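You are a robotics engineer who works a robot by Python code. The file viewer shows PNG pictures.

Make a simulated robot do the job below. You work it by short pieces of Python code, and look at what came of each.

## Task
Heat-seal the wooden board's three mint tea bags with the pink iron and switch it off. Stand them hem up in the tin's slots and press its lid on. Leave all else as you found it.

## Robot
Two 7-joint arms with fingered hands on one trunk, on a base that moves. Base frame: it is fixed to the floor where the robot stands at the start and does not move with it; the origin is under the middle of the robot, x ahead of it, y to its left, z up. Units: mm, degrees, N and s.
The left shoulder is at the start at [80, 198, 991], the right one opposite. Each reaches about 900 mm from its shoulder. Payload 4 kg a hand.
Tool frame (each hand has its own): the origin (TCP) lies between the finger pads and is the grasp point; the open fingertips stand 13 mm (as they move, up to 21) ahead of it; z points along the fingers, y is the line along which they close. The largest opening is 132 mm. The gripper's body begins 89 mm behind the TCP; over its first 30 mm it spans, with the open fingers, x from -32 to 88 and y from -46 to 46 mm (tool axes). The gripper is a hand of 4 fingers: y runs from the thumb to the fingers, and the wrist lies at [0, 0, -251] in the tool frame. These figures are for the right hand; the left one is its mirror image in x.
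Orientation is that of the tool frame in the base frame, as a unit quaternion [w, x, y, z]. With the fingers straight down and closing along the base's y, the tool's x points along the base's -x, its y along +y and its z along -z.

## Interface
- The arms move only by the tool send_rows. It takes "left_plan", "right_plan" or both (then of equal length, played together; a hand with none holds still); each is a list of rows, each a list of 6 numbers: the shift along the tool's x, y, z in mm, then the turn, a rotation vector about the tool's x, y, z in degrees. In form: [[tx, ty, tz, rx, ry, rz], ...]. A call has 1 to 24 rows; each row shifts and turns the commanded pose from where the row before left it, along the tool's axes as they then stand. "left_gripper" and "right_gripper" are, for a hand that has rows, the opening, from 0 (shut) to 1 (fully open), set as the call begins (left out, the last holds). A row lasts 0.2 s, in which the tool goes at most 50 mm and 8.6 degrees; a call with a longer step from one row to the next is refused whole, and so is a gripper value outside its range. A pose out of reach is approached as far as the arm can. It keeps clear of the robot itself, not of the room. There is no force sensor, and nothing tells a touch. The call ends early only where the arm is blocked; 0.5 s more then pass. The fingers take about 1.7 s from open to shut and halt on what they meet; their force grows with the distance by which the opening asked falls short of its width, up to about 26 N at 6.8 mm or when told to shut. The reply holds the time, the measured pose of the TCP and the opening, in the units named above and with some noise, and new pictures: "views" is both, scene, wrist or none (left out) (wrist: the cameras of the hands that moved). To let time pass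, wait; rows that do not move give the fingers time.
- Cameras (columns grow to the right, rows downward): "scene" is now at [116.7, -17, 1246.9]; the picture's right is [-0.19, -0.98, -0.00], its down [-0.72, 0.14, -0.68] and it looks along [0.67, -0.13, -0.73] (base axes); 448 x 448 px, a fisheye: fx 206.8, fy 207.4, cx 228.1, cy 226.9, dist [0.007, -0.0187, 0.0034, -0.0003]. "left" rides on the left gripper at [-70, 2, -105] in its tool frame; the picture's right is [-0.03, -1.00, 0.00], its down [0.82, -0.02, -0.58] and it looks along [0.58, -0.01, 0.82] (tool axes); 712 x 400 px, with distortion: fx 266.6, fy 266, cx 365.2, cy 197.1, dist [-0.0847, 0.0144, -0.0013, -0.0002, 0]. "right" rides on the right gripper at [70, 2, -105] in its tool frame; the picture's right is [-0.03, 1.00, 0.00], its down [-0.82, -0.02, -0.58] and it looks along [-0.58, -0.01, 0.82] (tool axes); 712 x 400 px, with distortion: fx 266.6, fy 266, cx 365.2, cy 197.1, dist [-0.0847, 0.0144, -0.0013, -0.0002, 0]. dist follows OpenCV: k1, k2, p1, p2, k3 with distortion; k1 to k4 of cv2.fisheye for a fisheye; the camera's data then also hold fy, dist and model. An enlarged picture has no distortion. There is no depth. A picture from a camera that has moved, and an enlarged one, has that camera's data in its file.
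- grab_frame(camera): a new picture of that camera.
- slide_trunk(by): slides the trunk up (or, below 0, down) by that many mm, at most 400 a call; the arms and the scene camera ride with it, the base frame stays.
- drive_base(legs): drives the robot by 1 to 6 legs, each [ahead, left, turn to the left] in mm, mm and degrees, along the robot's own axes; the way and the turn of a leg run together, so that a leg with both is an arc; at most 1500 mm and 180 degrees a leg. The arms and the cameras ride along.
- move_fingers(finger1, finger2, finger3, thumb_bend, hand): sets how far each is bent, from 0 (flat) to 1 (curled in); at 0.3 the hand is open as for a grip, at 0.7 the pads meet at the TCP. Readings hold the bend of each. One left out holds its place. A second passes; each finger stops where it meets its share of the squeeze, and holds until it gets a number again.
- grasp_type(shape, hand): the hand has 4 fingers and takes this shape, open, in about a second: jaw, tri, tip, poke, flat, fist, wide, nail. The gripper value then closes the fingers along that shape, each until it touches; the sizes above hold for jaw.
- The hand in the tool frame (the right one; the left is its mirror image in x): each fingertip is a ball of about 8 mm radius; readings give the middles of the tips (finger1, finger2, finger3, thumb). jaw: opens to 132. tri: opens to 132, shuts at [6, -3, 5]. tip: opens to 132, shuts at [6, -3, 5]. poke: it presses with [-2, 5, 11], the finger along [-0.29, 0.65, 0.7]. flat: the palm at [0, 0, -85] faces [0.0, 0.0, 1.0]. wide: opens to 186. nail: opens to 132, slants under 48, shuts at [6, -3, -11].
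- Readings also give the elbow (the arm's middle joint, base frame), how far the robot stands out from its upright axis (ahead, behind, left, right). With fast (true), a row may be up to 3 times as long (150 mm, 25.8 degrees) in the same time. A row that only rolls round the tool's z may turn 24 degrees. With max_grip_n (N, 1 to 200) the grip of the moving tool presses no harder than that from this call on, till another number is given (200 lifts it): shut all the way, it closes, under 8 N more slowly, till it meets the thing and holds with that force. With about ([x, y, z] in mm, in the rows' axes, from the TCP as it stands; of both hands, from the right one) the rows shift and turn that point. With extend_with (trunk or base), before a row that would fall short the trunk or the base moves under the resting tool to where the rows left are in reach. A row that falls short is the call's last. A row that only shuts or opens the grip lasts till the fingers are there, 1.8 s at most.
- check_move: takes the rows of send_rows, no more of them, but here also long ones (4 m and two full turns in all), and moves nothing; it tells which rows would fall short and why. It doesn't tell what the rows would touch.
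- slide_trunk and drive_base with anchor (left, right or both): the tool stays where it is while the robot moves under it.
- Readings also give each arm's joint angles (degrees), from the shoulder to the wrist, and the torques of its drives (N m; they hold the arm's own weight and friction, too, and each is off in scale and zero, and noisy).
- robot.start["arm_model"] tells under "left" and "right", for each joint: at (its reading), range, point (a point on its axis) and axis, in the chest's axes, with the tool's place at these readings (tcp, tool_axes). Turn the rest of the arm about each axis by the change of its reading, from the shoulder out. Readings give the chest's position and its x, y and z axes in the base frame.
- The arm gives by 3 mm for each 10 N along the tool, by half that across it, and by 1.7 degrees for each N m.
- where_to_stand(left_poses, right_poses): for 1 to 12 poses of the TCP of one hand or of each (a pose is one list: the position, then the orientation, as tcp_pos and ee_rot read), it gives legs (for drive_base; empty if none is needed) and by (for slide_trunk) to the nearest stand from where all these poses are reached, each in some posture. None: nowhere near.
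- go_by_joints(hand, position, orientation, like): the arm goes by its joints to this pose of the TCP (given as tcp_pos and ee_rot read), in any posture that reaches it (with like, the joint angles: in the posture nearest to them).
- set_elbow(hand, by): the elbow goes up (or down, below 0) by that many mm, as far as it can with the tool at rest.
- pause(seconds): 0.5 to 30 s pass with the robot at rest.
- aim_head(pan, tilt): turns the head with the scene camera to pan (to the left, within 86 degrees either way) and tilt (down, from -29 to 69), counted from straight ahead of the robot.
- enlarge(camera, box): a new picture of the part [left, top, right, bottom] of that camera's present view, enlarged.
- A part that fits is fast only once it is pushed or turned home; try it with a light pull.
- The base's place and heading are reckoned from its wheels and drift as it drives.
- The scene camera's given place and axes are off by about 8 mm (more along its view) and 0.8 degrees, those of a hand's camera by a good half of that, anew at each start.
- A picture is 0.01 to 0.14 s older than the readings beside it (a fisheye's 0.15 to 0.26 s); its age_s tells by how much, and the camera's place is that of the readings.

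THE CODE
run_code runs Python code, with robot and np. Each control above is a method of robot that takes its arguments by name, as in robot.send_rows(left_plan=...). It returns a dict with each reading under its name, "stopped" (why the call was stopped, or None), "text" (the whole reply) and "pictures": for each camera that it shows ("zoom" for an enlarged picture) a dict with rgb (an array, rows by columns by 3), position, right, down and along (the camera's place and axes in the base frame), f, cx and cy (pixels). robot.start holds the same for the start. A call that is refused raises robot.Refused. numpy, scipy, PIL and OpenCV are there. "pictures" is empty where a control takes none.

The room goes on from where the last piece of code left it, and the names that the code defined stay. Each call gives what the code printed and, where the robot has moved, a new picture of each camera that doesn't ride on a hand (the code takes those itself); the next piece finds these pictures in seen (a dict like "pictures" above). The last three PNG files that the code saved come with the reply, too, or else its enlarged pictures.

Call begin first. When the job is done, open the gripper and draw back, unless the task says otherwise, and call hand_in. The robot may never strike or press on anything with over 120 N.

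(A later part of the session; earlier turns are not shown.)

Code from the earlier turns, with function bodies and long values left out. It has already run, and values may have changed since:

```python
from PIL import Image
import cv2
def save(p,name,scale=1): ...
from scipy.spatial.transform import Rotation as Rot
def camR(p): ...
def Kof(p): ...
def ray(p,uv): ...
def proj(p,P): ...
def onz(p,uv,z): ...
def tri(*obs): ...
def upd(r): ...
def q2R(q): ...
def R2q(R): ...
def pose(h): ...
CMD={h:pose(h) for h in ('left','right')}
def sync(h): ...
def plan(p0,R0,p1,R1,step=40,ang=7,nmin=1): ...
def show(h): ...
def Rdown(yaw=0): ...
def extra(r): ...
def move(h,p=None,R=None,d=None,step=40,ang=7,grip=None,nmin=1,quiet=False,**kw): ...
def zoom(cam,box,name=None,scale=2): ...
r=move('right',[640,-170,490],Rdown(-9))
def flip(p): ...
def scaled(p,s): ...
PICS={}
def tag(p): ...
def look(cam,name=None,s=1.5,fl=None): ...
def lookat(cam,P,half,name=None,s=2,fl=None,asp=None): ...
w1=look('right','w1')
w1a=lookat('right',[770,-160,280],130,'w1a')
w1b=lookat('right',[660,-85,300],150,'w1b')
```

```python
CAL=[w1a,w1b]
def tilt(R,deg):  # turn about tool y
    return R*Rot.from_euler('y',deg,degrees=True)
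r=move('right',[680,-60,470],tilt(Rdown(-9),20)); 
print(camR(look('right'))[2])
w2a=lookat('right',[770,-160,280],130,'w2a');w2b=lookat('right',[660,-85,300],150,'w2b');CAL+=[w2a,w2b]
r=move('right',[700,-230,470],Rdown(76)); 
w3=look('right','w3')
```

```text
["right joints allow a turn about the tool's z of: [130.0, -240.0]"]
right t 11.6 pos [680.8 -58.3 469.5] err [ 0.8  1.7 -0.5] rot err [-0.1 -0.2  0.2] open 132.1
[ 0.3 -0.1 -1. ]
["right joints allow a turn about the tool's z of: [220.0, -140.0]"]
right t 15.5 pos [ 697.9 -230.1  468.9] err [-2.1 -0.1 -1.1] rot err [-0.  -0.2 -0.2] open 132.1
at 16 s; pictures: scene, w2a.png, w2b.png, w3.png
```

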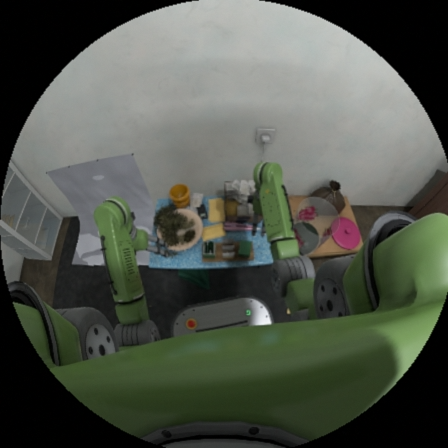

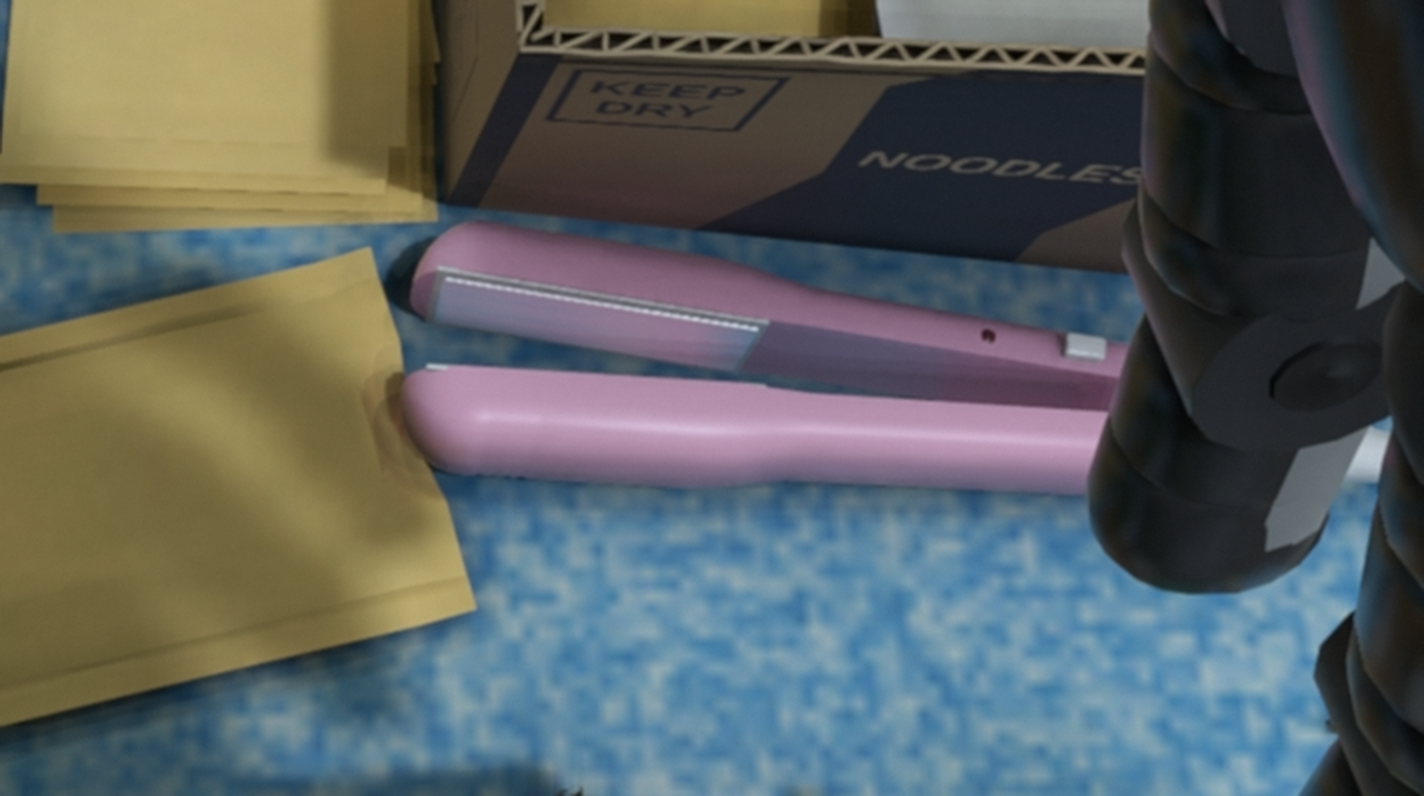

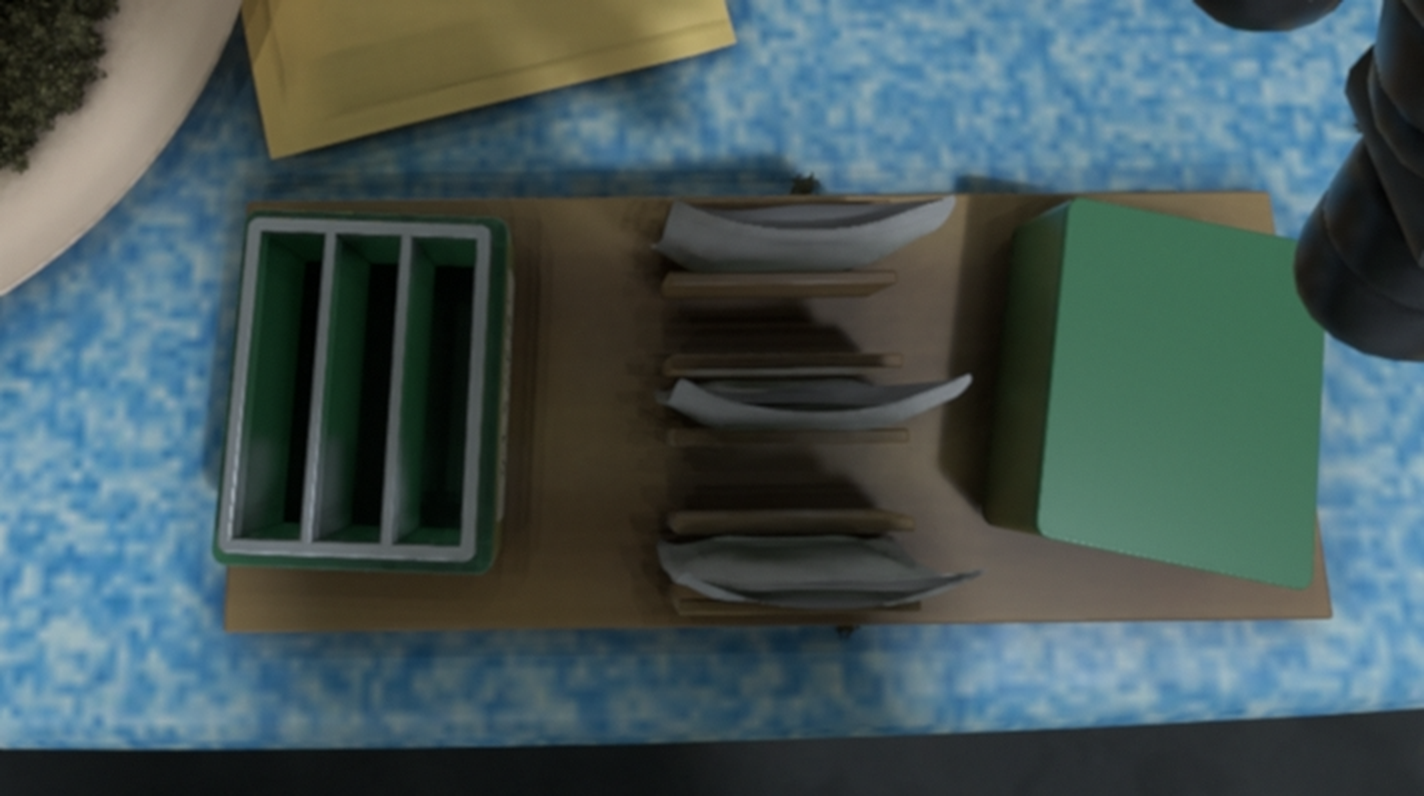

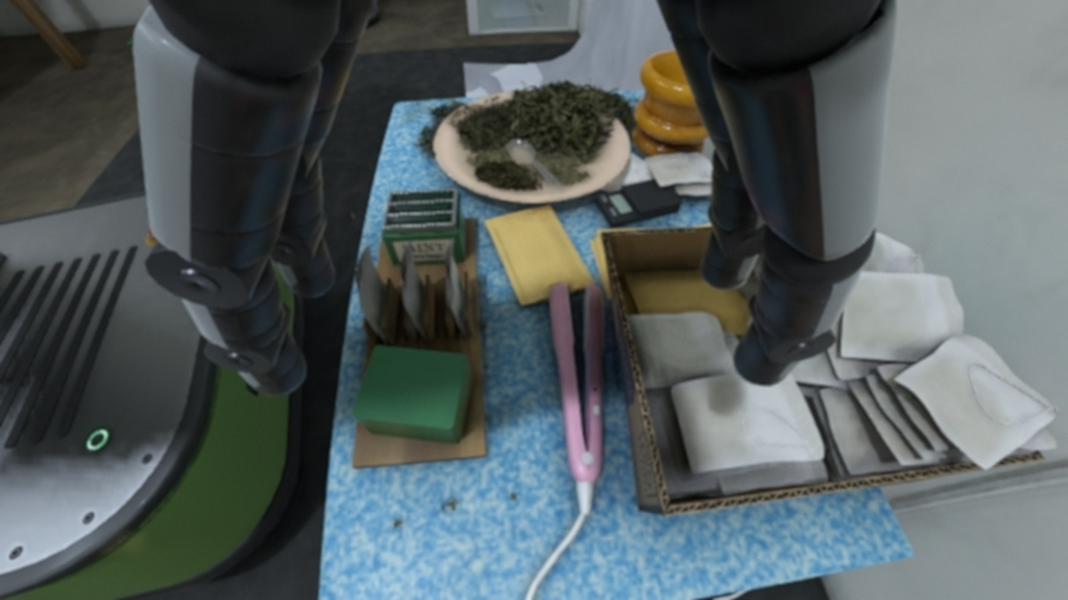

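```python
w3a=lookat('right',[765,-175,275],170,'w3a');w3b=lookat('right',[660,-100,300],170,'w3b');CAL+=[w3a,w3b]
w3c=lookat('right',[768,-200,283],45,'w3c')
```

```text
at 16 s; pictures: w3a.png, w3b.png, w3c.png
```

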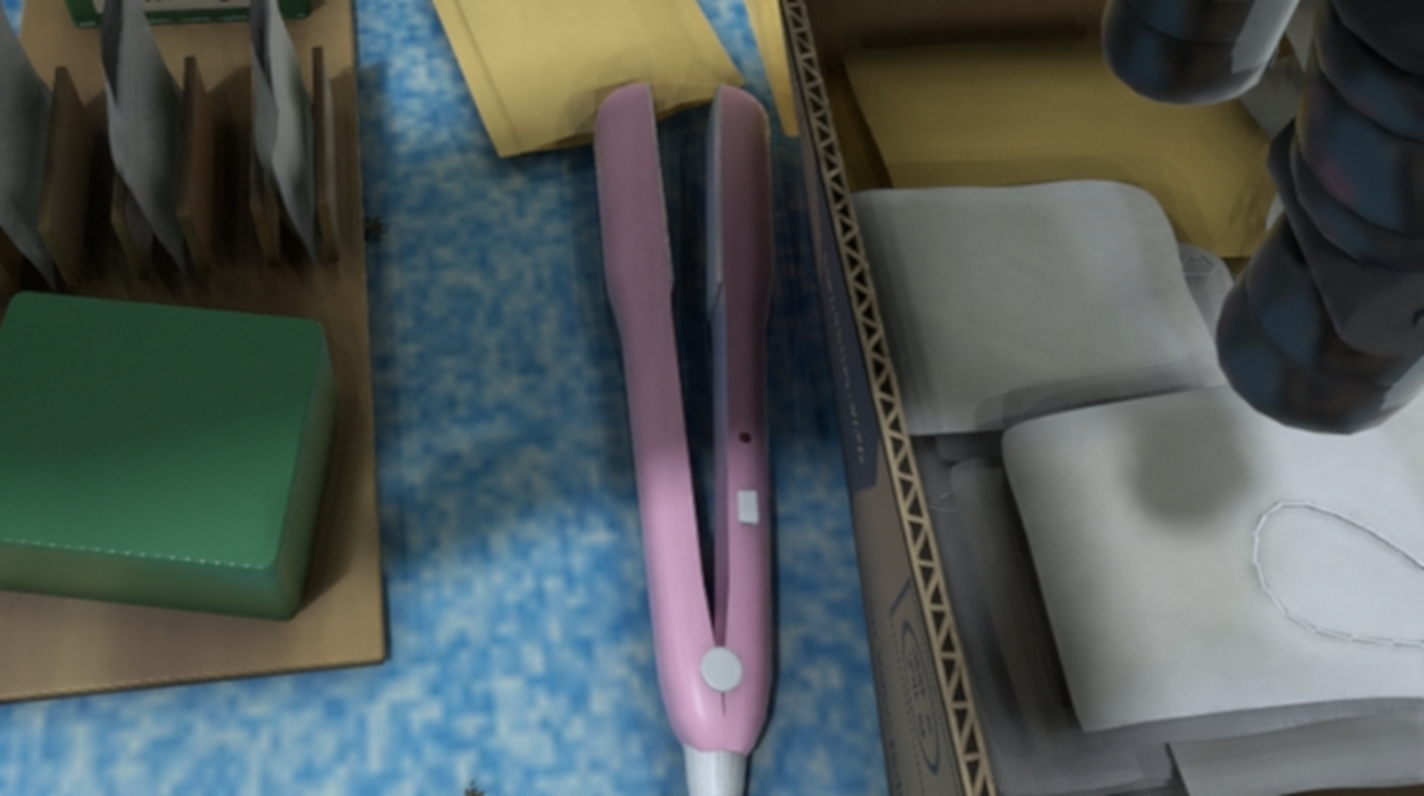

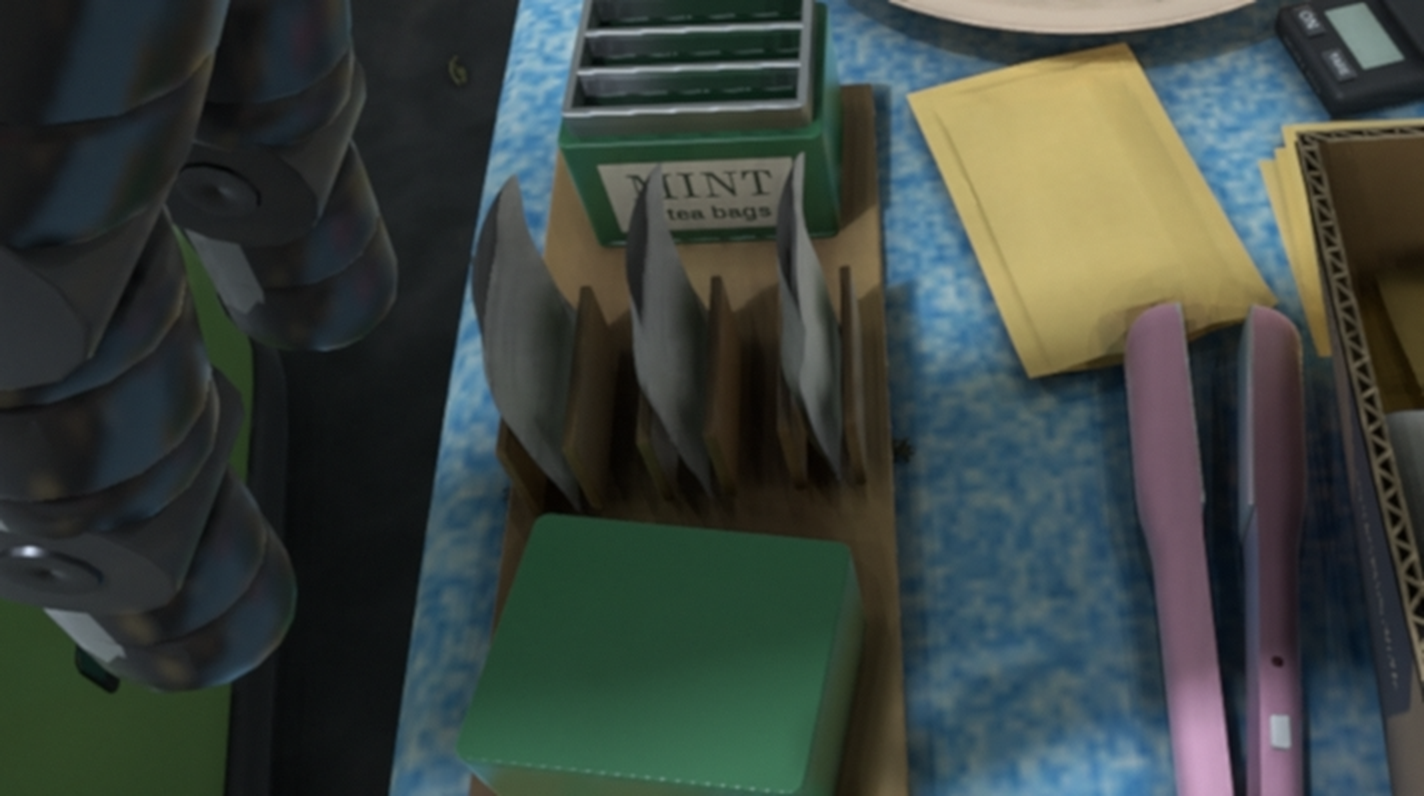

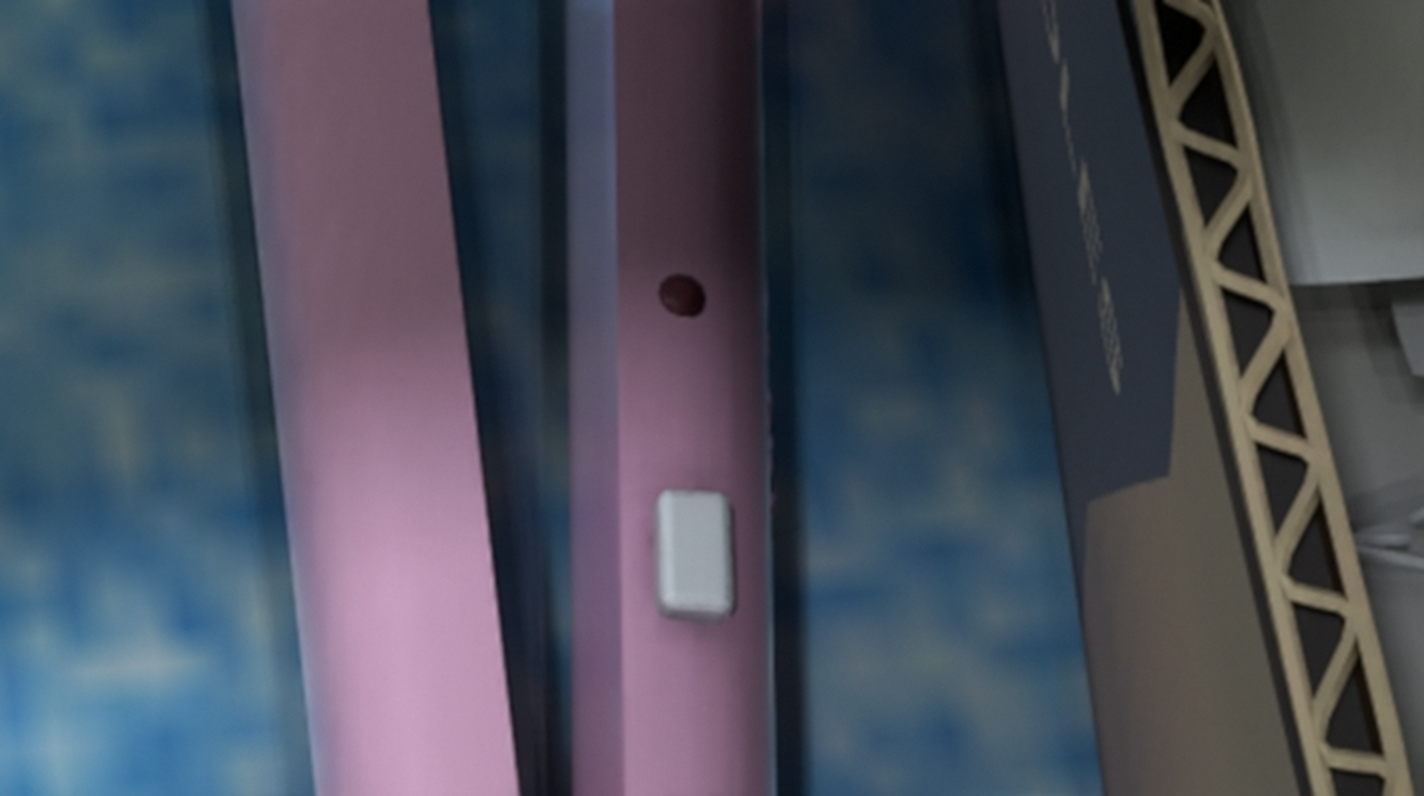

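```python
r=move('right',[720,-120,480],tilt(Rdown(135),10))
w4=lookat('right',[690,-130,270],230,'w4');CAL+=[w4]
r=move('right',[690,-120,470],Rdown(45))
r=move('right',[690,-90,470],tilt(Rdown(-85),10))
w5=lookat('right',[690,-130,270],230,'w5');CAL+=[w5]
r=move('right',[650,-200,430],tilt(Rdown(20),15))
w6=lookat('right',[700,-150,270],190,'w6');CAL+=[w6]
```

```text
["right joints allow a turn about the tool's z of: [260.0, -110.0]"]
right t 18.3 pos [ 719.6 -117.   476.5] err [-0.4  3.  -3.5] rot err [-0.1  0.2 -0.1] open 132.1
["right joints allow a turn about the tool's z of: [180.0, -190.0]"]
right t 21.3 pos [ 689.6 -119.   467.6] err [-0.4  1.  -2.4] rot err [-0.2  0.2  0. ] open 132.1
["right joints allow a turn about the tool's z of: [40.0, -320.0]"]
right t 25.5 pos [691.3 -90.1 467.3] err [ 1.3 -0.1 -2.7] rot err [-0.2 -0.  -0.1] open 132.1
["right joints allow a turn about the tool's z of: [170.0, -200.0]"]
right t 29.2 pos [ 650.1 -200.   428.6] err [ 0.1  0.  -1.4] rot err [ 0.  -0.2  0.2] open 132.1
at 29 s; pictures: scene, w4.png, w5.png, w6.png
```

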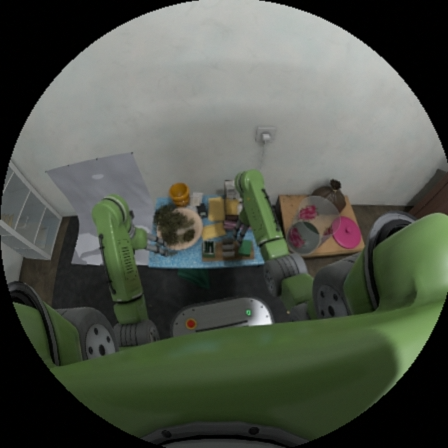

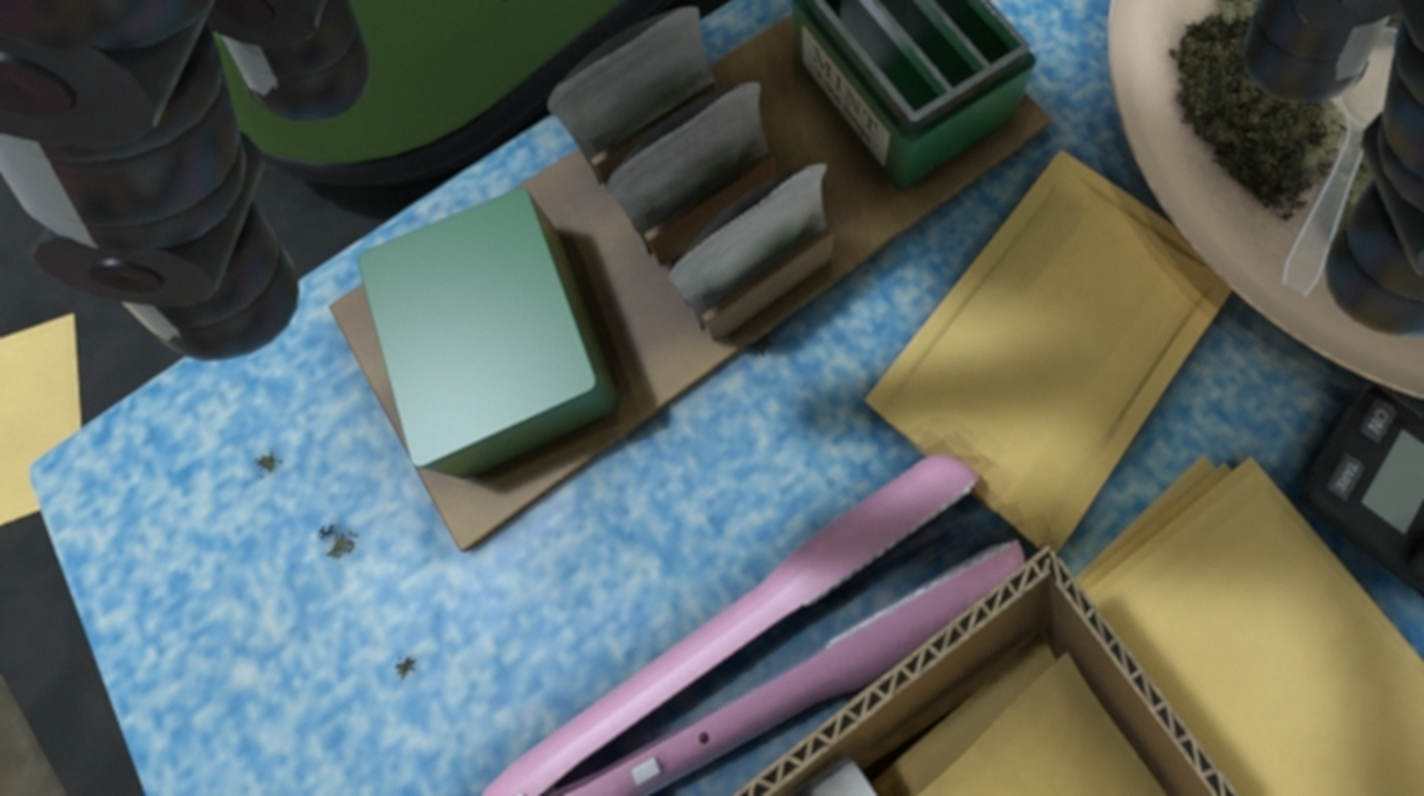

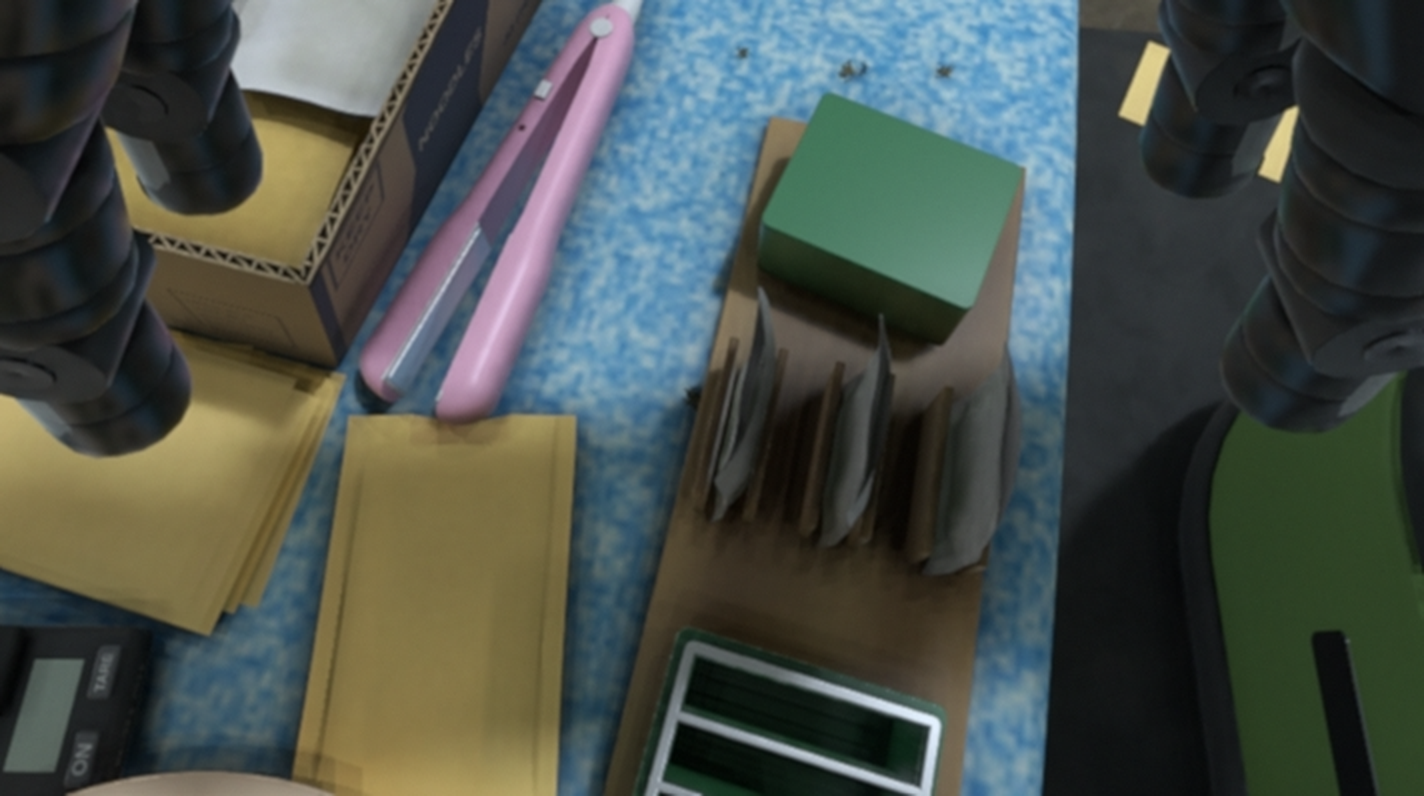

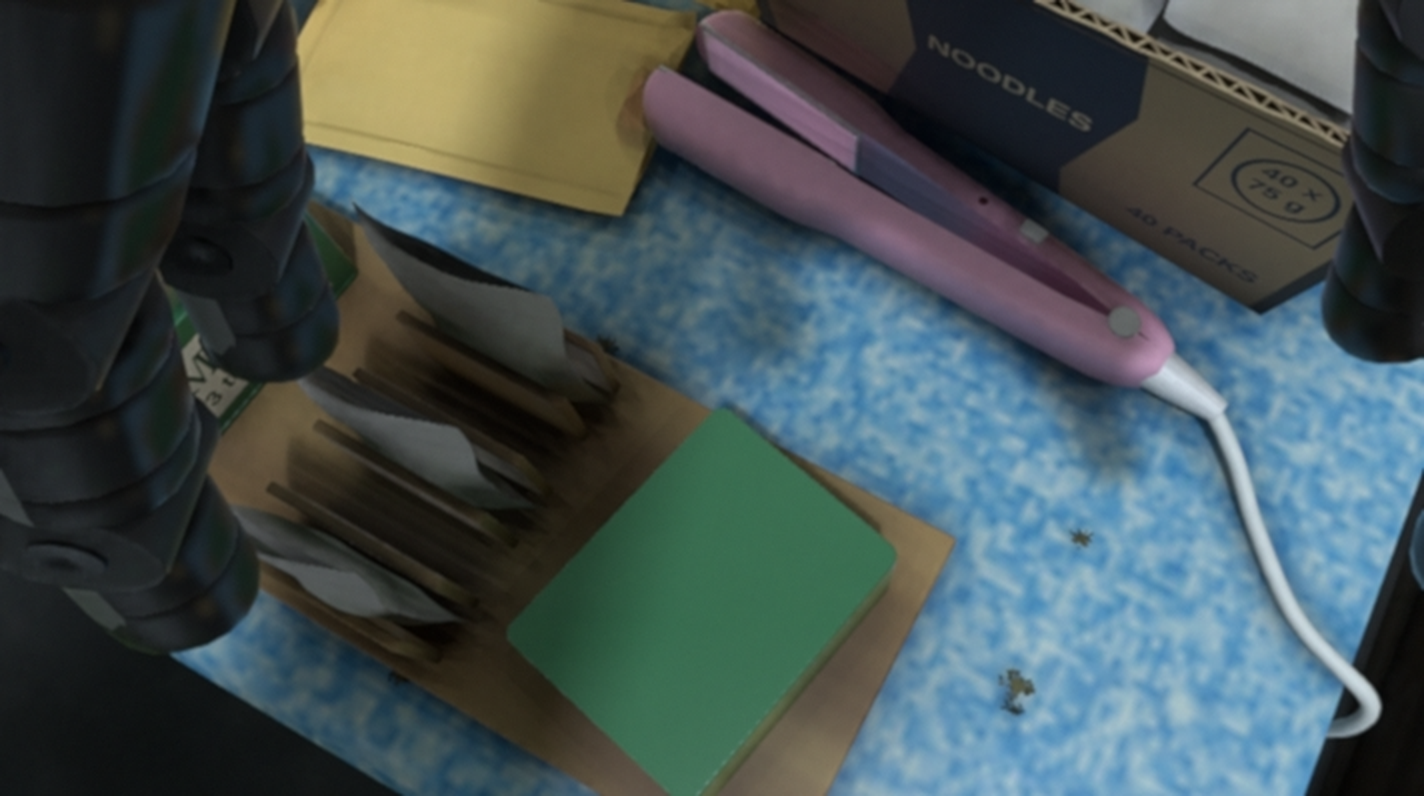

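```python
from scipy.optimize import least_squares
X0,X1,Y0,Y1,PX=540,860,-360,120,0.5
def ortho(p,z,box=None,px=PX):
    x0,x1,y0,y1=box or (X0,X1,Y0,Y1)
    xs=np.arange(x1,x0,-px);ys=np.arange(y1,y0,-px)
    G=np.stack(list(np.meshgrid(xs,ys,indexing='ij'))+[np.full((len(xs),len(ys)),float(z))],-1)
    uv=proj(p,G.reshape(-1,3)).reshape(len(xs),len(ys),2).astype(np.float32)
    return cv2.remap(p['rgb'],uv[...,0],uv[...,1],cv2.INTER_LINEAR)
def o2w(c,r,z): return np.array([X1-r*PX,Y1-c*PX,z])
def prep(p,z):
    o=ortho(p,z);f=o.astype(np.float32)
    b=cv2.GaussianBlur(f,(0,0),2)
    m=((b[...,2]>b[...,0]*1.12+4)&(b[...,2]>60)&(b[...,1]>b[...,0]*1.05)&(b[...,2]>b[...,1]*0.98)).astype(np.uint8)
    m=cv2.morphologyEx(m,cv2.MORPH_CLOSE,np.ones((7,7),np.uint8))
    g=np.log(f[...,0]+10);g=cv2.GaussianBlur(g,(0,0),1.2)-cv2.GaussianBlur(g,(0,0),7)
    return g,m
def matches(views,z,S_=36,T=22,stride=30):
    P=[prep(p,z) for p in views];tracks=[]
    H,W=P[0][0].shape
    for r0 in range(S_+T,H-S_-T,stride):
        for c0 in range(S_+T,W-S_-T,stride):
            ok=[i for i,(g,m) in enumerate(P) if m[r0-T:r0+T,c0-T:c0+T].mean()>0.97]
            if len(ok)<2: continue
            i=max(ok,key=lambda k:P[k][0][r0-T:r0+T,c0-T:c0+T].std())
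            t=P[i][0][r0-T:r0+T+1,c0-T:c0+T+1];tr=[(i,proj(views[i],o2w(c0,r0,z)))]
            for j in ok:
                if j==i: continue
                res=cv2.matchTemplate(P[j][0][r0-T-S_:r0+T+S_+1,c0-T-S_:c0+T+S_+1],t,cv2.TM_CCOEFF_NORMED)
                _,mx,_,(u,v)=cv2.minMaxLoc(res)
                if mx>0.7 and 0<u<2*S_ and 0<v<2*S_:
                    du=.5*(res[v,u-1]-res[v,u+1])/(res[v,u-1]-2*mx+res[v,u+1]);dv=.5*(res[v-1,u]-res[v+1,u])/(res[v-1,u]-2*mx+res[v+1,u])
                    tr.append((j,proj(views[j],o2w(c0+u+du-S_,r0+v+dv-S_,z))))
            if len(tr)>1: tracks.append(tr)
    return tracks
tracks=matches(CAL,260)
print(len(tracks),np.bincount([i for t in tracks for i,_ in t]))
def applycal(p,h,x,noise=None):
    """x: 3 mm shift, 3 deg turn in tool axes"""
    q=dict(p);Rt=p['tcp'][h][1]
    dR=Rot.from_rotvec(np.radians(Rt.apply(x[3:6])));pos=np.array(p['position'])+Rt.apply(x[:3])
    if noise is not None: 
        pos=pos+noise[:3];dR=Rot.from_rotvec(np.radians(noise[3:]))*dR
    q['position']=pos
    for k in('right','down','along'): q[k]=dR.apply(p[k])
    return q
def solve(views,hands,tracks,x0=None,fixed=None):
    hs=sorted(set(hands));n=len(views)
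    D=[(ti,i,camR(views[i])@ray(views[i],uv)[1]) for ti,t in enumerate(tracks) for i,uv in t]
    ti=np.array([d[0] for d in D]);vi=np.array([d[1] for d in D]);dc=np.array([d[2] for d in D])
    def f(x):
        z=x[0];O=np.zeros((n,3));M=np.zeros((n,3,3))
        for i,p in enumerate(views):
            k=hs.index(hands[i]);q=applycal(p,hands[i],x[1+6*k:7+6*k],x[1+6*len(hs)+6*i:7+6*len(hs)+6*i]);O[i]=q['position'];M[i]=camR(q)
        d=np.einsum('nij,ni->nj',M[vi],dc);P=O[vi]+d*((z-O[vi][:,2])/d[:,2])[:,None]
        cnt=np.bincount(ti);mean=np.stack([np.bincount(ti,P[:,k])/cnt for k in(0,1)],1)
        res=(P[:,:2]-mean[ti]).ravel()/0.3
        pri=np.concatenate([x[1+6*k:7+6*k]/[4,4,4,.5,.5,.5] for k in range(len(hs))]+[x[1+6*len(hs):]/np.tile([.3,.3,.3,.08,.08,.08],n)])
        f.res=res*.3
        return np.concatenate([res/np.sqrt(1+(res/3)**2/2)**.5,pri])
    x=np.zeros(1+6*len(hs)+6*n);x[0]=260
    s=least_squares(f,x);f(s.x)
    cov=np.linalg.inv(s.jac.T@s.jac)
    return s.x,np.sqrt(np.diag(cov)),f.res
x,sd,res=solve(CAL,['right']*len(CAL),tracks)
np.set_printoptions(precision=2)
print(x[:7],sd[:7],np.median(abs(res)),res.std());print(x[7:].reshape(-1,6))
```

```text
60 [16 15 17 17 12  8 40 26 32]
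[285.41  -0.54  -0.44   0.86  -0.17   0.47   0.03] [1.62 0.8  0.52 1.58 0.09 0.13 0.22] 0.041098483561953 0.637577498403187
[[-0.26 -0.17 -0.18 -0.08  0.16  0.03]
 [-0.31 -0.12 -0.4  -0.09  0.16  0.08]
 [-0.1  -0.01  0.06 -0.    0.02 -0.08]
 [-0.09  0.07  0.17  0.    0.01 -0.13]
 [-0.02  0.26  0.17  0.12  0.    0.02]
 [-0.02  0.27  0.15  0.13 -0.    0.02]
 [ 0.06 -0.09  0.09 -0.06 -0.   -0.01]
 [ 0.4  -0.08  0.02 -0.02 -0.16  0.03]
 [ 0.35 -0.13 -0.07 -0.07 -0.1   0.02]]
at 29 s; pictures: none, as the robot has not moved
```

```python
tracks=matches(CAL,285,S_=24,T=18,stride=20)
print(len(tracks),np.bincount([i for t in tracks for i,_ in t]))
x,sd,res=solve(CAL,['right']*len(CAL),tracks)
print(x[:7],sd[:7],np.median(abs(res)),res.std());print(x[7:].reshape(-1,6))
XC={'right':x[1:7].copy()};ZT=x[0]
CV=[applycal(p,'right',x[1:7],x[7+6*i:13+6*i]) for i,p in enumerate(CAL)]
Image.fromarray(np.hstack([ortho(CV[6],ZT),ortho(CV[7],ZT)])).save('a.png')
```

```text
142 [ 42  42  39  54  46  40 105  91  74]
[285.87  -1.09  -0.27   1.89  -0.2    0.45   0.14] [1.36 0.54 0.37 1.5  0.06 0.06 0.18] 0.04087269062887345 0.6567937490452351
[[-0.24 -0.13 -0.3  -0.03  0.19 -0.01]
 [-0.24  0.07 -0.56 -0.08  0.19  0.02]
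 [-0.07 -0.16  0.04 -0.03  0.   -0.15]
 [-0.09 -0.07  0.28 -0.04  0.03 -0.09]
 [-0.08  0.31  0.18  0.15  0.02  0.03]
 [ 0.04  0.27  0.31  0.14  0.01  0.08]
 [ 0.09 -0.19  0.06 -0.05 -0.01  0.01]
 [ 0.29 -0.06 -0.03 -0.04 -0.15  0.05]
 [ 0.32 -0.04  0.03 -0.05 -0.11  0.06]]
at 29 s; pictures: a.png
```

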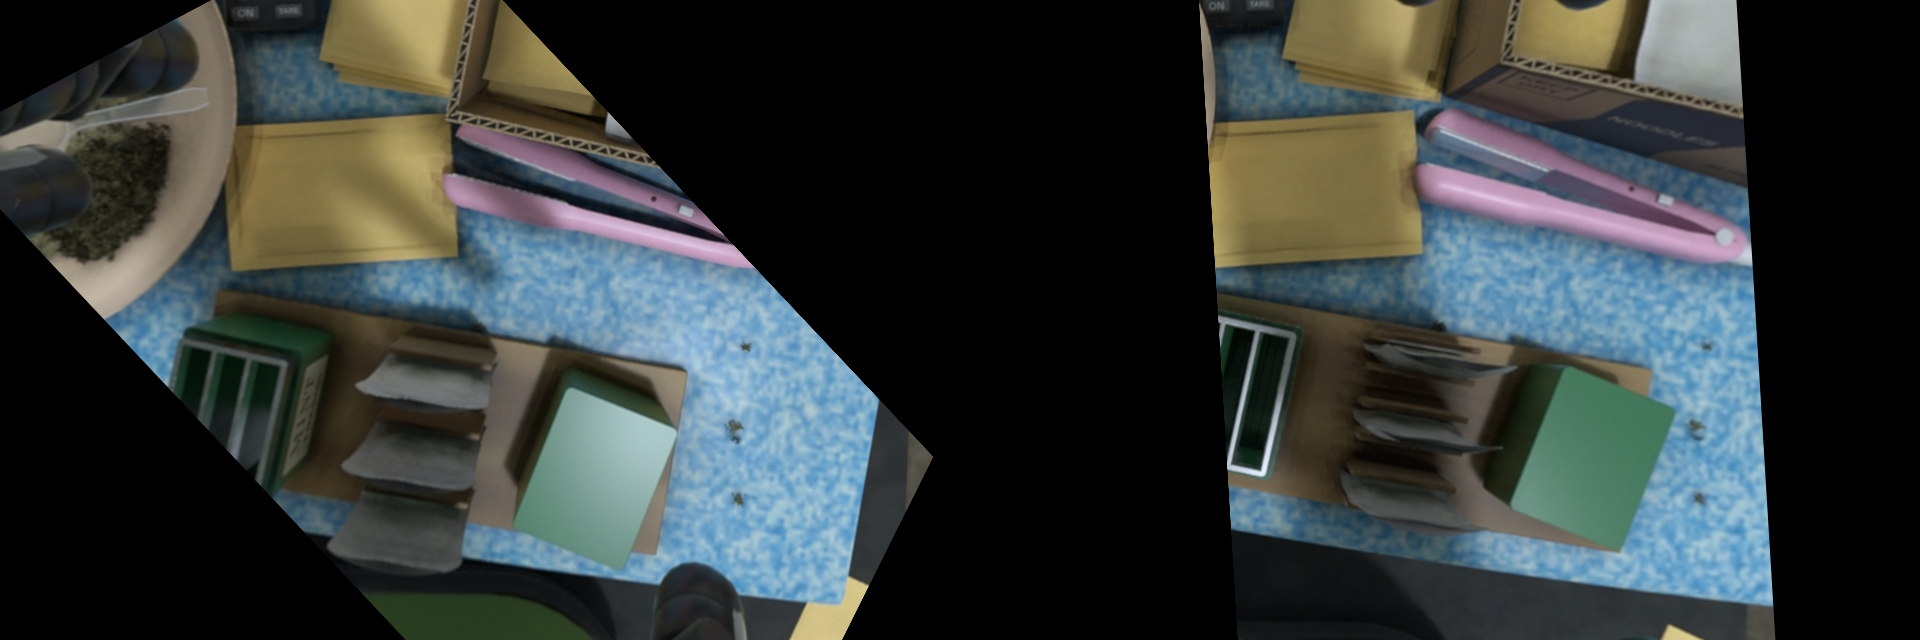

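```python
np.set_printoptions(precision=1)
PT={}
def T(name,obs,V=None):
    V=V or CV
    P,e=tri(*[(V[i],uv) for i,uv in obs.items()]);PT[name]=P;print(f'{name:12s}',P,e);return P
T('hinge',{0:(1231,366),4:(721,668),7:(601,27),8:(1124,322)})
T('button',{0:(1047,304),2:(1085,344),4:(748,505),5:(1280,730),6:(647,769),7:(541,89),8:(1033,230)})
T('led',{0:(957,299),2:(988,336),4:(745,437),6:(704,738),8:(983,201)})
T('fp_tip_top',{0:(428,246),2:(438,268),4:(720,87)})
T('fp_in_top',{0:(741,289),2:(768,321),4:(724,282),8:(859,137)})
T('fp_tip_bot',{0:(450,308),2:(433,320)})
T('np_tip_top',{0:(400,327),2:(428,366),4:(650,85)})
T('np_in_top',{2:(767,386),4:(671,290)})
T('box_top_l',{2:(520,50),6:(1048,549),7:(307,282),5:(1298,135)})
T('box_bot_l',{2:(443,202),7:(337,368)})
T('box_bot_r',{0:(1370,282),8:(1259,313)})
T('b3l',{1:(645,128),3:(675,203),5:(802,153),6:(826,165),8:(354,204)})
T('b3r',{1:(905,121),3:(953,196),7:(760,288),8:(550,297)})
T('b2l',{1:(602,296),3:(678,379),5:(660,164),6:(759,84)})
T('b2r',{1:(893,290),3:(970,375),7:(881,315),8:(460,428)})
T('b1l',{1:(558,498),5:(514,177),6:(698,8)})
T('b1r',{1:(875,490),3:(981,573),7:(1007,345)})
T('tin_fl',{1:(253,169),3:(250,219)});T('tin_fr',{1:(490,176),3:(490,226),7:(690,640)});T('tin_nr',{1:(381,514),3:(474,560),7:(945,718)});T('tin_nl',{1:(116,503),3:(220,552)})
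T('lid_fl',{1:(1095,157),3:(1072,198),6:(597,388),7:(760,222),8:(722,406)})
T('lid_fr',{1:(1340,202),6:(415,467),7:(828,93),8:(899,553)})
T('lid_nr',{1:(1297,563),3:(1311,589),6:(358,258),7:(1026,168)})
T('lid_nl',{1:(1013,503),3:(1036,534),6:(526,187),7:(970,309),8:(505,635)})
T('board_nr',{1:(1402,638),3:(1332,616),6:(330,306)})
T('board_nl',{1:(178,662),3:(225,630)})
T('board_fr',{1:(1354,183),3:(1267,192),6:(464,547),8:(954,539)})
T('rack3_nr',{1:(925,238),3:(895,272),7:(784,350)})
```

```text
hinge        [ 737.9 -246.2  306.9] [0.1 0.1 0.1 0. ]
button       [ 754.9 -217.8  308.3] [0.4 0.1 0.3 0.3 0.5 0.4 0. ]
led          [ 760.3 -203.3  306.2] [0.2 0.2 0.1 0.1 0. ]
fp_tip_top   [ 789.4 -113.5  306.3] [0.2 0.2 0. ]
fp_in_top    [ 769.4 -166.7  306.2] [0.2 0.4 0.3 0.9]
fp_tip_bot   [ 787.9 -114.1  288.7] [0.2 0.2]
np_tip_top   [ 772.4 -108.   306.5] [0.3 0.4 0.2]
np_in_top    [ 758.3 -164.4  304.4] [0.4 0.4]
box_top_l    [ 788.  -118.2  371.4] [0.4 0.2 0.4 0.2]
box_bot_l    [ 811.9 -121.5  286.9] [0. 0.]
box_bot_r    [ 762.3 -283.1  287.7] [0.2 0.2]
b3l          [687.9 -80.6 355.5] [0.8 0.3 0.8 0.5 1.1]
b3r          [ 679.7 -129.4  357.4] [0.1 0.2 0.4 0.2]
b2l          [657.5 -75.  356.3] [0.3 0.4 0.3 0.2]
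b2r          [ 649.1 -124.4  356.9] [0.3 0.1 0.5 0.2]
b1l          [626.1 -69.5 355.9] [0.4 0.5 0.3]
b1r          [ 617.6 -118.6  355.9] [0.9 0.5 0.4]
tin_fl       [701.9  -1.5 339.5] [0.4 0.4]
tin_fr       [692.2 -46.6 338.7] [0.3 0.5 0.3]
tin_nr       [633.3 -33.9 339.5] [0.2 0.5 0.5]
tin_nl       [643.5  10.9 338.9] [0.1 0.1]
lid_fl       [ 679.  -163.3  325.8] [0.3 0.1 0.2 0.1 0.2]
lid_fr       [ 659.5 -210.3  326.7] [0.6 0.2 0.8 0.3]
lid_nr       [ 598.6 -186.7  325.6] [0.3 0.4 0.8 0.9]
lid_nl       [ 617.6 -138.6  325.8] [0.2 0.1 0.4 0.4 0.1]
board_nr     [ 585.8 -206.9  291. ] [0.2 0.3 0.5]
board_nl     [625.8  24.4 290.1] [0.2 0.2]
board_fr     [ 675.4 -221.9  291.4] [0.5 0.3 1.  0.2]
rack3_nr     [ 670.9 -126.3  318.3] [0.5 0.5 0.8]
at 29 s; pictures: none, as the robot has not moved
```

```python
XC={'right':x[1:7].copy()}
_tag=tag
def tag(p,cam=None):
    p['tcp']={h:pose(h) for h in ('left','right')}; p['cmd']=dict(CMD)
    if cam in XC:
        raw=dict(p);p=applycal(p,cam,XC[cam]);p['raw']=raw
    return p
def look(cam,name=None,s=1.5,fl=None):
    p=robot.grab_frame(camera=cam)['pictures'][cam]
    if fl is None: fl=p['down'][2]>0 and cam!='scene'
    if fl: p=flip(p)
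    p=tag(scaled(p,s),cam)
    if name: save(p,name+'.png');PICS[name]=p
    return p
def lookat(cam,P,half,name=None,s=2,fl=None,asp=None):
    p=robot.grab_frame(camera=cam)['pictures'][cam];H,W=p['rgb'].shape[:2]
    uv=proj(p,P);dist=np.linalg.norm(np.array(P)-p['position'])
    hw=half/dist*p['f'];hh=hw*(H/W if asp is None else asp)
    hw=min(hw,W/2);hh=min(hh,H/2)
    u=np.clip(uv[0],hw,W-hw);v=np.clip(uv[1],hh,H-hh)
    z=robot.enlarge(camera=cam,box=[int(round(u-hw)),int(round(v-hh)),int(round(u+hw)),int(round(v+hh))])['pictures']['zoom']
    if fl is None: fl=p['down'][2]>0 and cam!='scene'
    if fl: z=flip(z)
    z=tag(scaled(z,s),cam)
    if name: save(z,name+'.png');PICS[name]=z
    return z
move('right',[700,-230,470],Rdown(60))
move('right',[735,-270,460],tilt(Rdown(73),0))
w7=lookat('right',[770,-200,320],170,'w7')
w7f=look('right','w7f')
print(w7['position'])
```

```text
["right joints allow a turn about the tool's z of: [210.0, -160.0]"]
right t 31.1 pos [ 700.1 -230.5  468.2] err [ 0.1 -0.5 -1.8] rot err [-0.2  0.1  0.2] open 132.1
["right joints allow a turn about the tool's z of: [220.0, -140.0]"]
right t 32.1 pos [ 735.4 -271.5  457.3] err [ 0.4 -1.5 -2.7] rot err [0.  0.2 0.3] open 132.1
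[ 713.  -336.   560.1]
at 32 s; pictures: scene, w7.png, w7f.png
```

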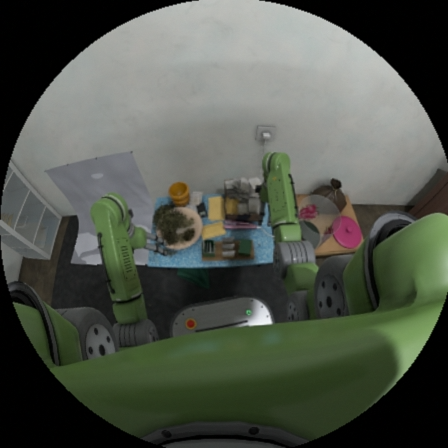

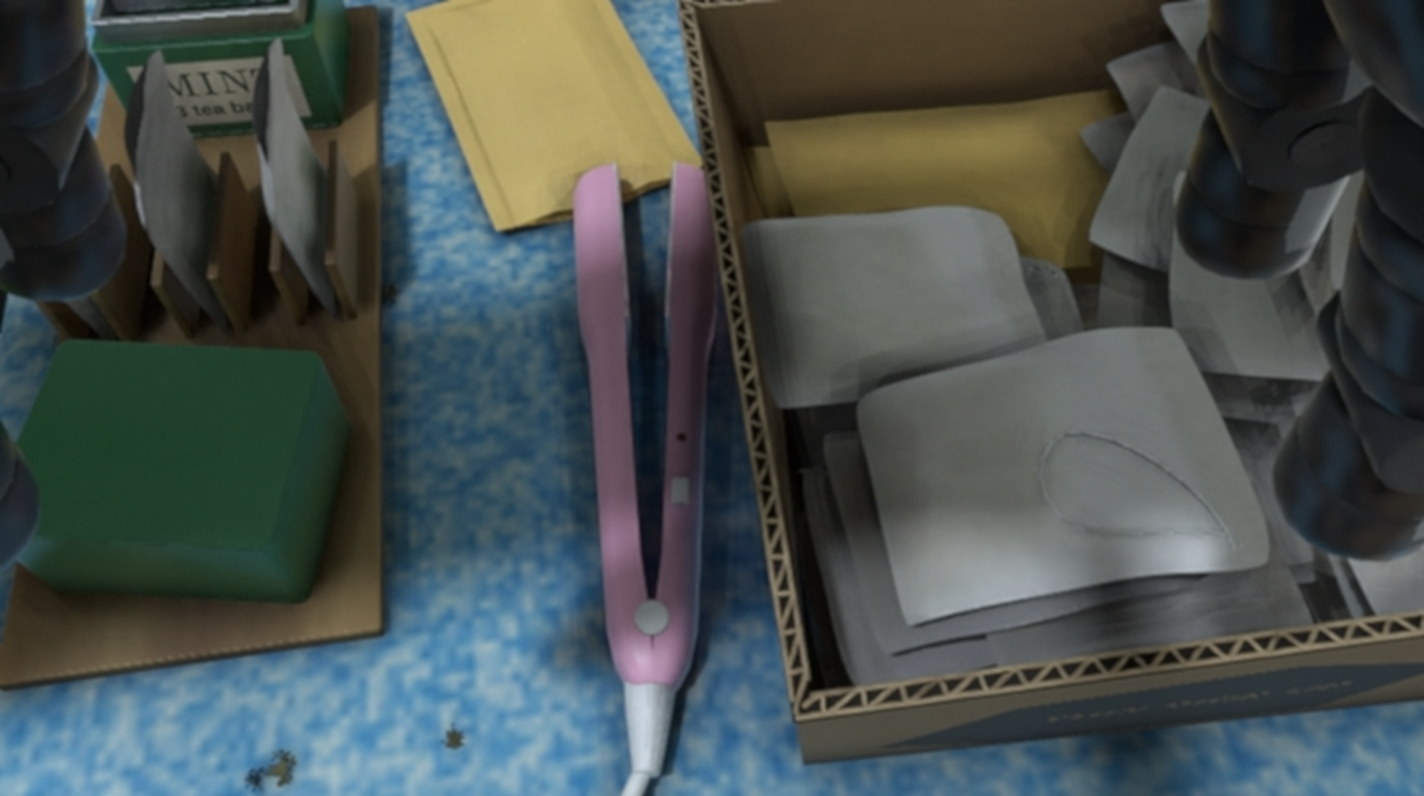

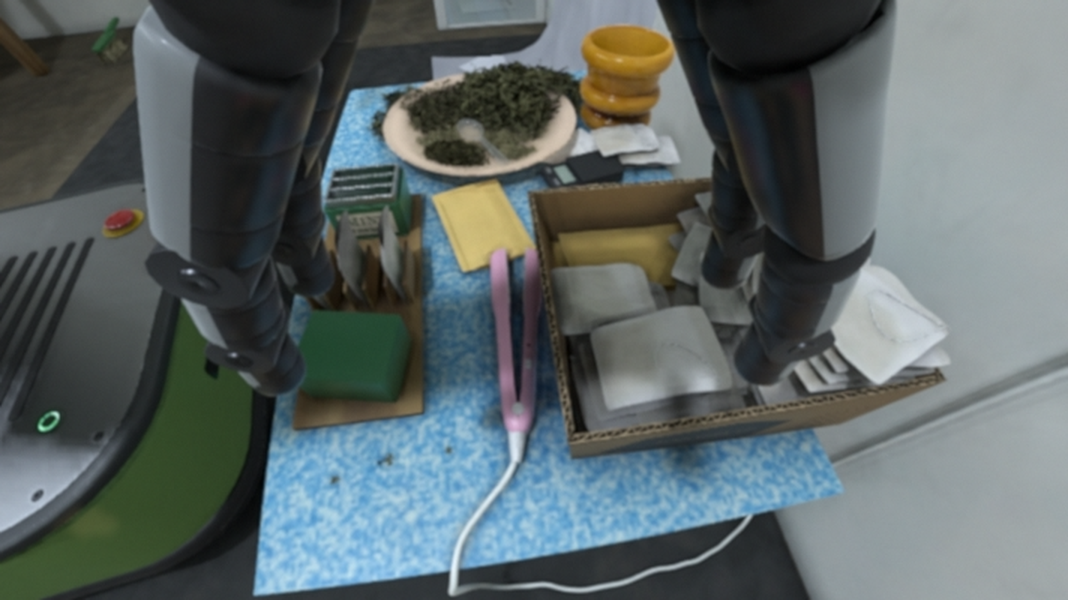

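```python
w3c_=applycal(w3,'right',XC['right']);w1c_=applycal(w1,'right',XC['right'])
P,e=tri((w7,(795,719)),(w3c_,(667,514)),(w1c_,(654,251)));print(P,e);PT['box_top_r']=P
P,e=tri((w7,(803,763)),(CV[0],(1370,282)),(CV[8],(1259,313)));print(P,e)
H0=PT['hinge'].copy();mid=(PT['fp_tip_top']+PT['np_tip_top'])/2
U=(mid-H0);U[2]=0;U/=np.linalg.norm(U);V=np.array([U[1],-U[0],0]);YAWI=np.degrees(np.arctan2(U[1],U[0]));print(U,YAWI)
def I(P): return np.array([(P-H0)@U,(P-H0)@V,P[2]])
def IW(u,v,z): 
    P=H0+u*U+v*V;P[2]=z;return P
for k in ['hinge','button','led','fp_tip_top','fp_in_top','np_tip_top','np_in_top','box_top_l','box_top_r','box_bot_l','box_bot_r','lid_fr','lid_fl','b3r','b3l']: print(k,I(PT[k]))
for uv in [(680,5),(700,170),(722,310),(750,480),(775,620),(793,715)]: print('rim',I(onz(w7,uv,371)))
for uv in [(1045,549),(900,655),(735,794)]: print('rim w4',I(onz(CV[6],uv,371)))
print('outline')
for uv in [(574,200),(578,300),(590,370),(597,480),(607,620),(620,678),(690,660),(703,520),(710,370),(718,300),(708,190),(617,165),(628,317),(640,500),(665,500),(666,317),(675,165),(650,683),(650,775)]: print(uv,I(onz(w7,uv,299)))
```

```text
[ 750.7 -293.3  370.7] [1.1 0.7 1.8]
[ 764.7 -284.5  283.7] [0.1 0.3 0.4]
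[0.3 1.  0. ] 72.37244963712772
hinge [  0.    0.  306.9]
button [ 32.2   7.7 308.3]
led [ 47.7   8.4 306.2]
fp_tip_top [142.    9.  306.3]
fp_in_top [ 85.3   6.  306.2]
np_tip_top [142.1  -9.  306.5]
np_in_top [ 84.1  -5.3 304.4]
box_top_l [137.1   9.  371.4]
box_top_r [-41.   26.5 370.7]
box_bot_l [141.3  32.8 286.9]
box_bot_r [-27.8  34.4 287.7]
lid_fr [ 10.4 -85.5 326.7]
lid_fl [ 61.1 -81.3 325.8]
b3r [ 93.7 -90.8 357.4]
b3l [142.6 -97.8 355.5]
rim [135.5  11.  371. ]
rim [ 79.2  14.2 371. ]
rim [ 40.4  17.5 371. ]
rim [  1.5  20.9 371. ]
rim [-25.3  23.7 371. ]
rim [-41.4  25.5 371. ]
rim w4 [136.7   8.6 371. ]
rim w4 [ 99.2  10.5 371. ]
rim w4 [ 58.8  15.2 371. ]
outline
(574, 200) [133.1 -20.6 299. ]
(578, 300) [ 95.4 -18.3 299. ]
(590, 370) [ 71.6 -14.3 299. ]
(597, 480) [ 38.1 -11.8 299. ]
(607, 620) [  1.1  -8.7 299. ]
(620, 678) [-12.8  -5.5 299. ]
(690, 660) [ -8.8  10.8 299. ]
(703, 520) [ 26.6  15.1 299. ]
(710, 370) [ 71.2  18.6 299. ]
(718, 300) [ 94.8  21.8 299. ]
(708, 190) [136.5  20.5 299. ]
(617, 165) [147.3  -7.5 299. ]
(628, 317) [ 89.2  -3.9 299. ]
(640, 500) [ 32.3  -0.7 299. ]
(665, 500) [ 32.3   5.6 299. ]
(666, 317) [ 89.1   6.8 299. ]
(675, 165) [147.   10.6 299. ]
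(650, 683) [-14.    1.4 299. ]
(650, 775) [-34.3   1.3 299. ]
at 32 s; pictures: none, as the robot has not moved
```

```python
CAMT={'left':np.array([-70,2,-105.]),'right':np.array([70,2,-105.])}
def chk(h,p,R):
    p0,R0=CMD[h]
    r=robot.check_move(**{h+'_plan':plan(p0,R0,p,R,step=150,ang=25)});print(r['text']);return r
move('right',[650,-190,440],Rdown(81),grip=0.35)
RL=tilt(Rdown(81),35)
print(RL.apply([0,0,1]),RL.apply([.58,0,.82]))
chk('left',[670,90,470],RL)
```

```text
["right joints allow a turn about the tool's z of: [220.0, -140.0]"]
right t 33.2 pos [ 650.9 -189.   438.1] err [ 0.9  1.  -1.9] rot err [ 0.1 -0.1  0.1] open 80.4
[-0.1 -0.6 -0.8] [-0.1 -0.9 -0.3]
every row is in reach
left fingertips at the last pose, as now bent (base frame): [[599.0, 113.0, 456.0], [594.0, 84.0, 476.0], [741.0, 61.0, 476.0], [745.0, 90.0, 456.0]]
at 33 s; pictures: scene
```

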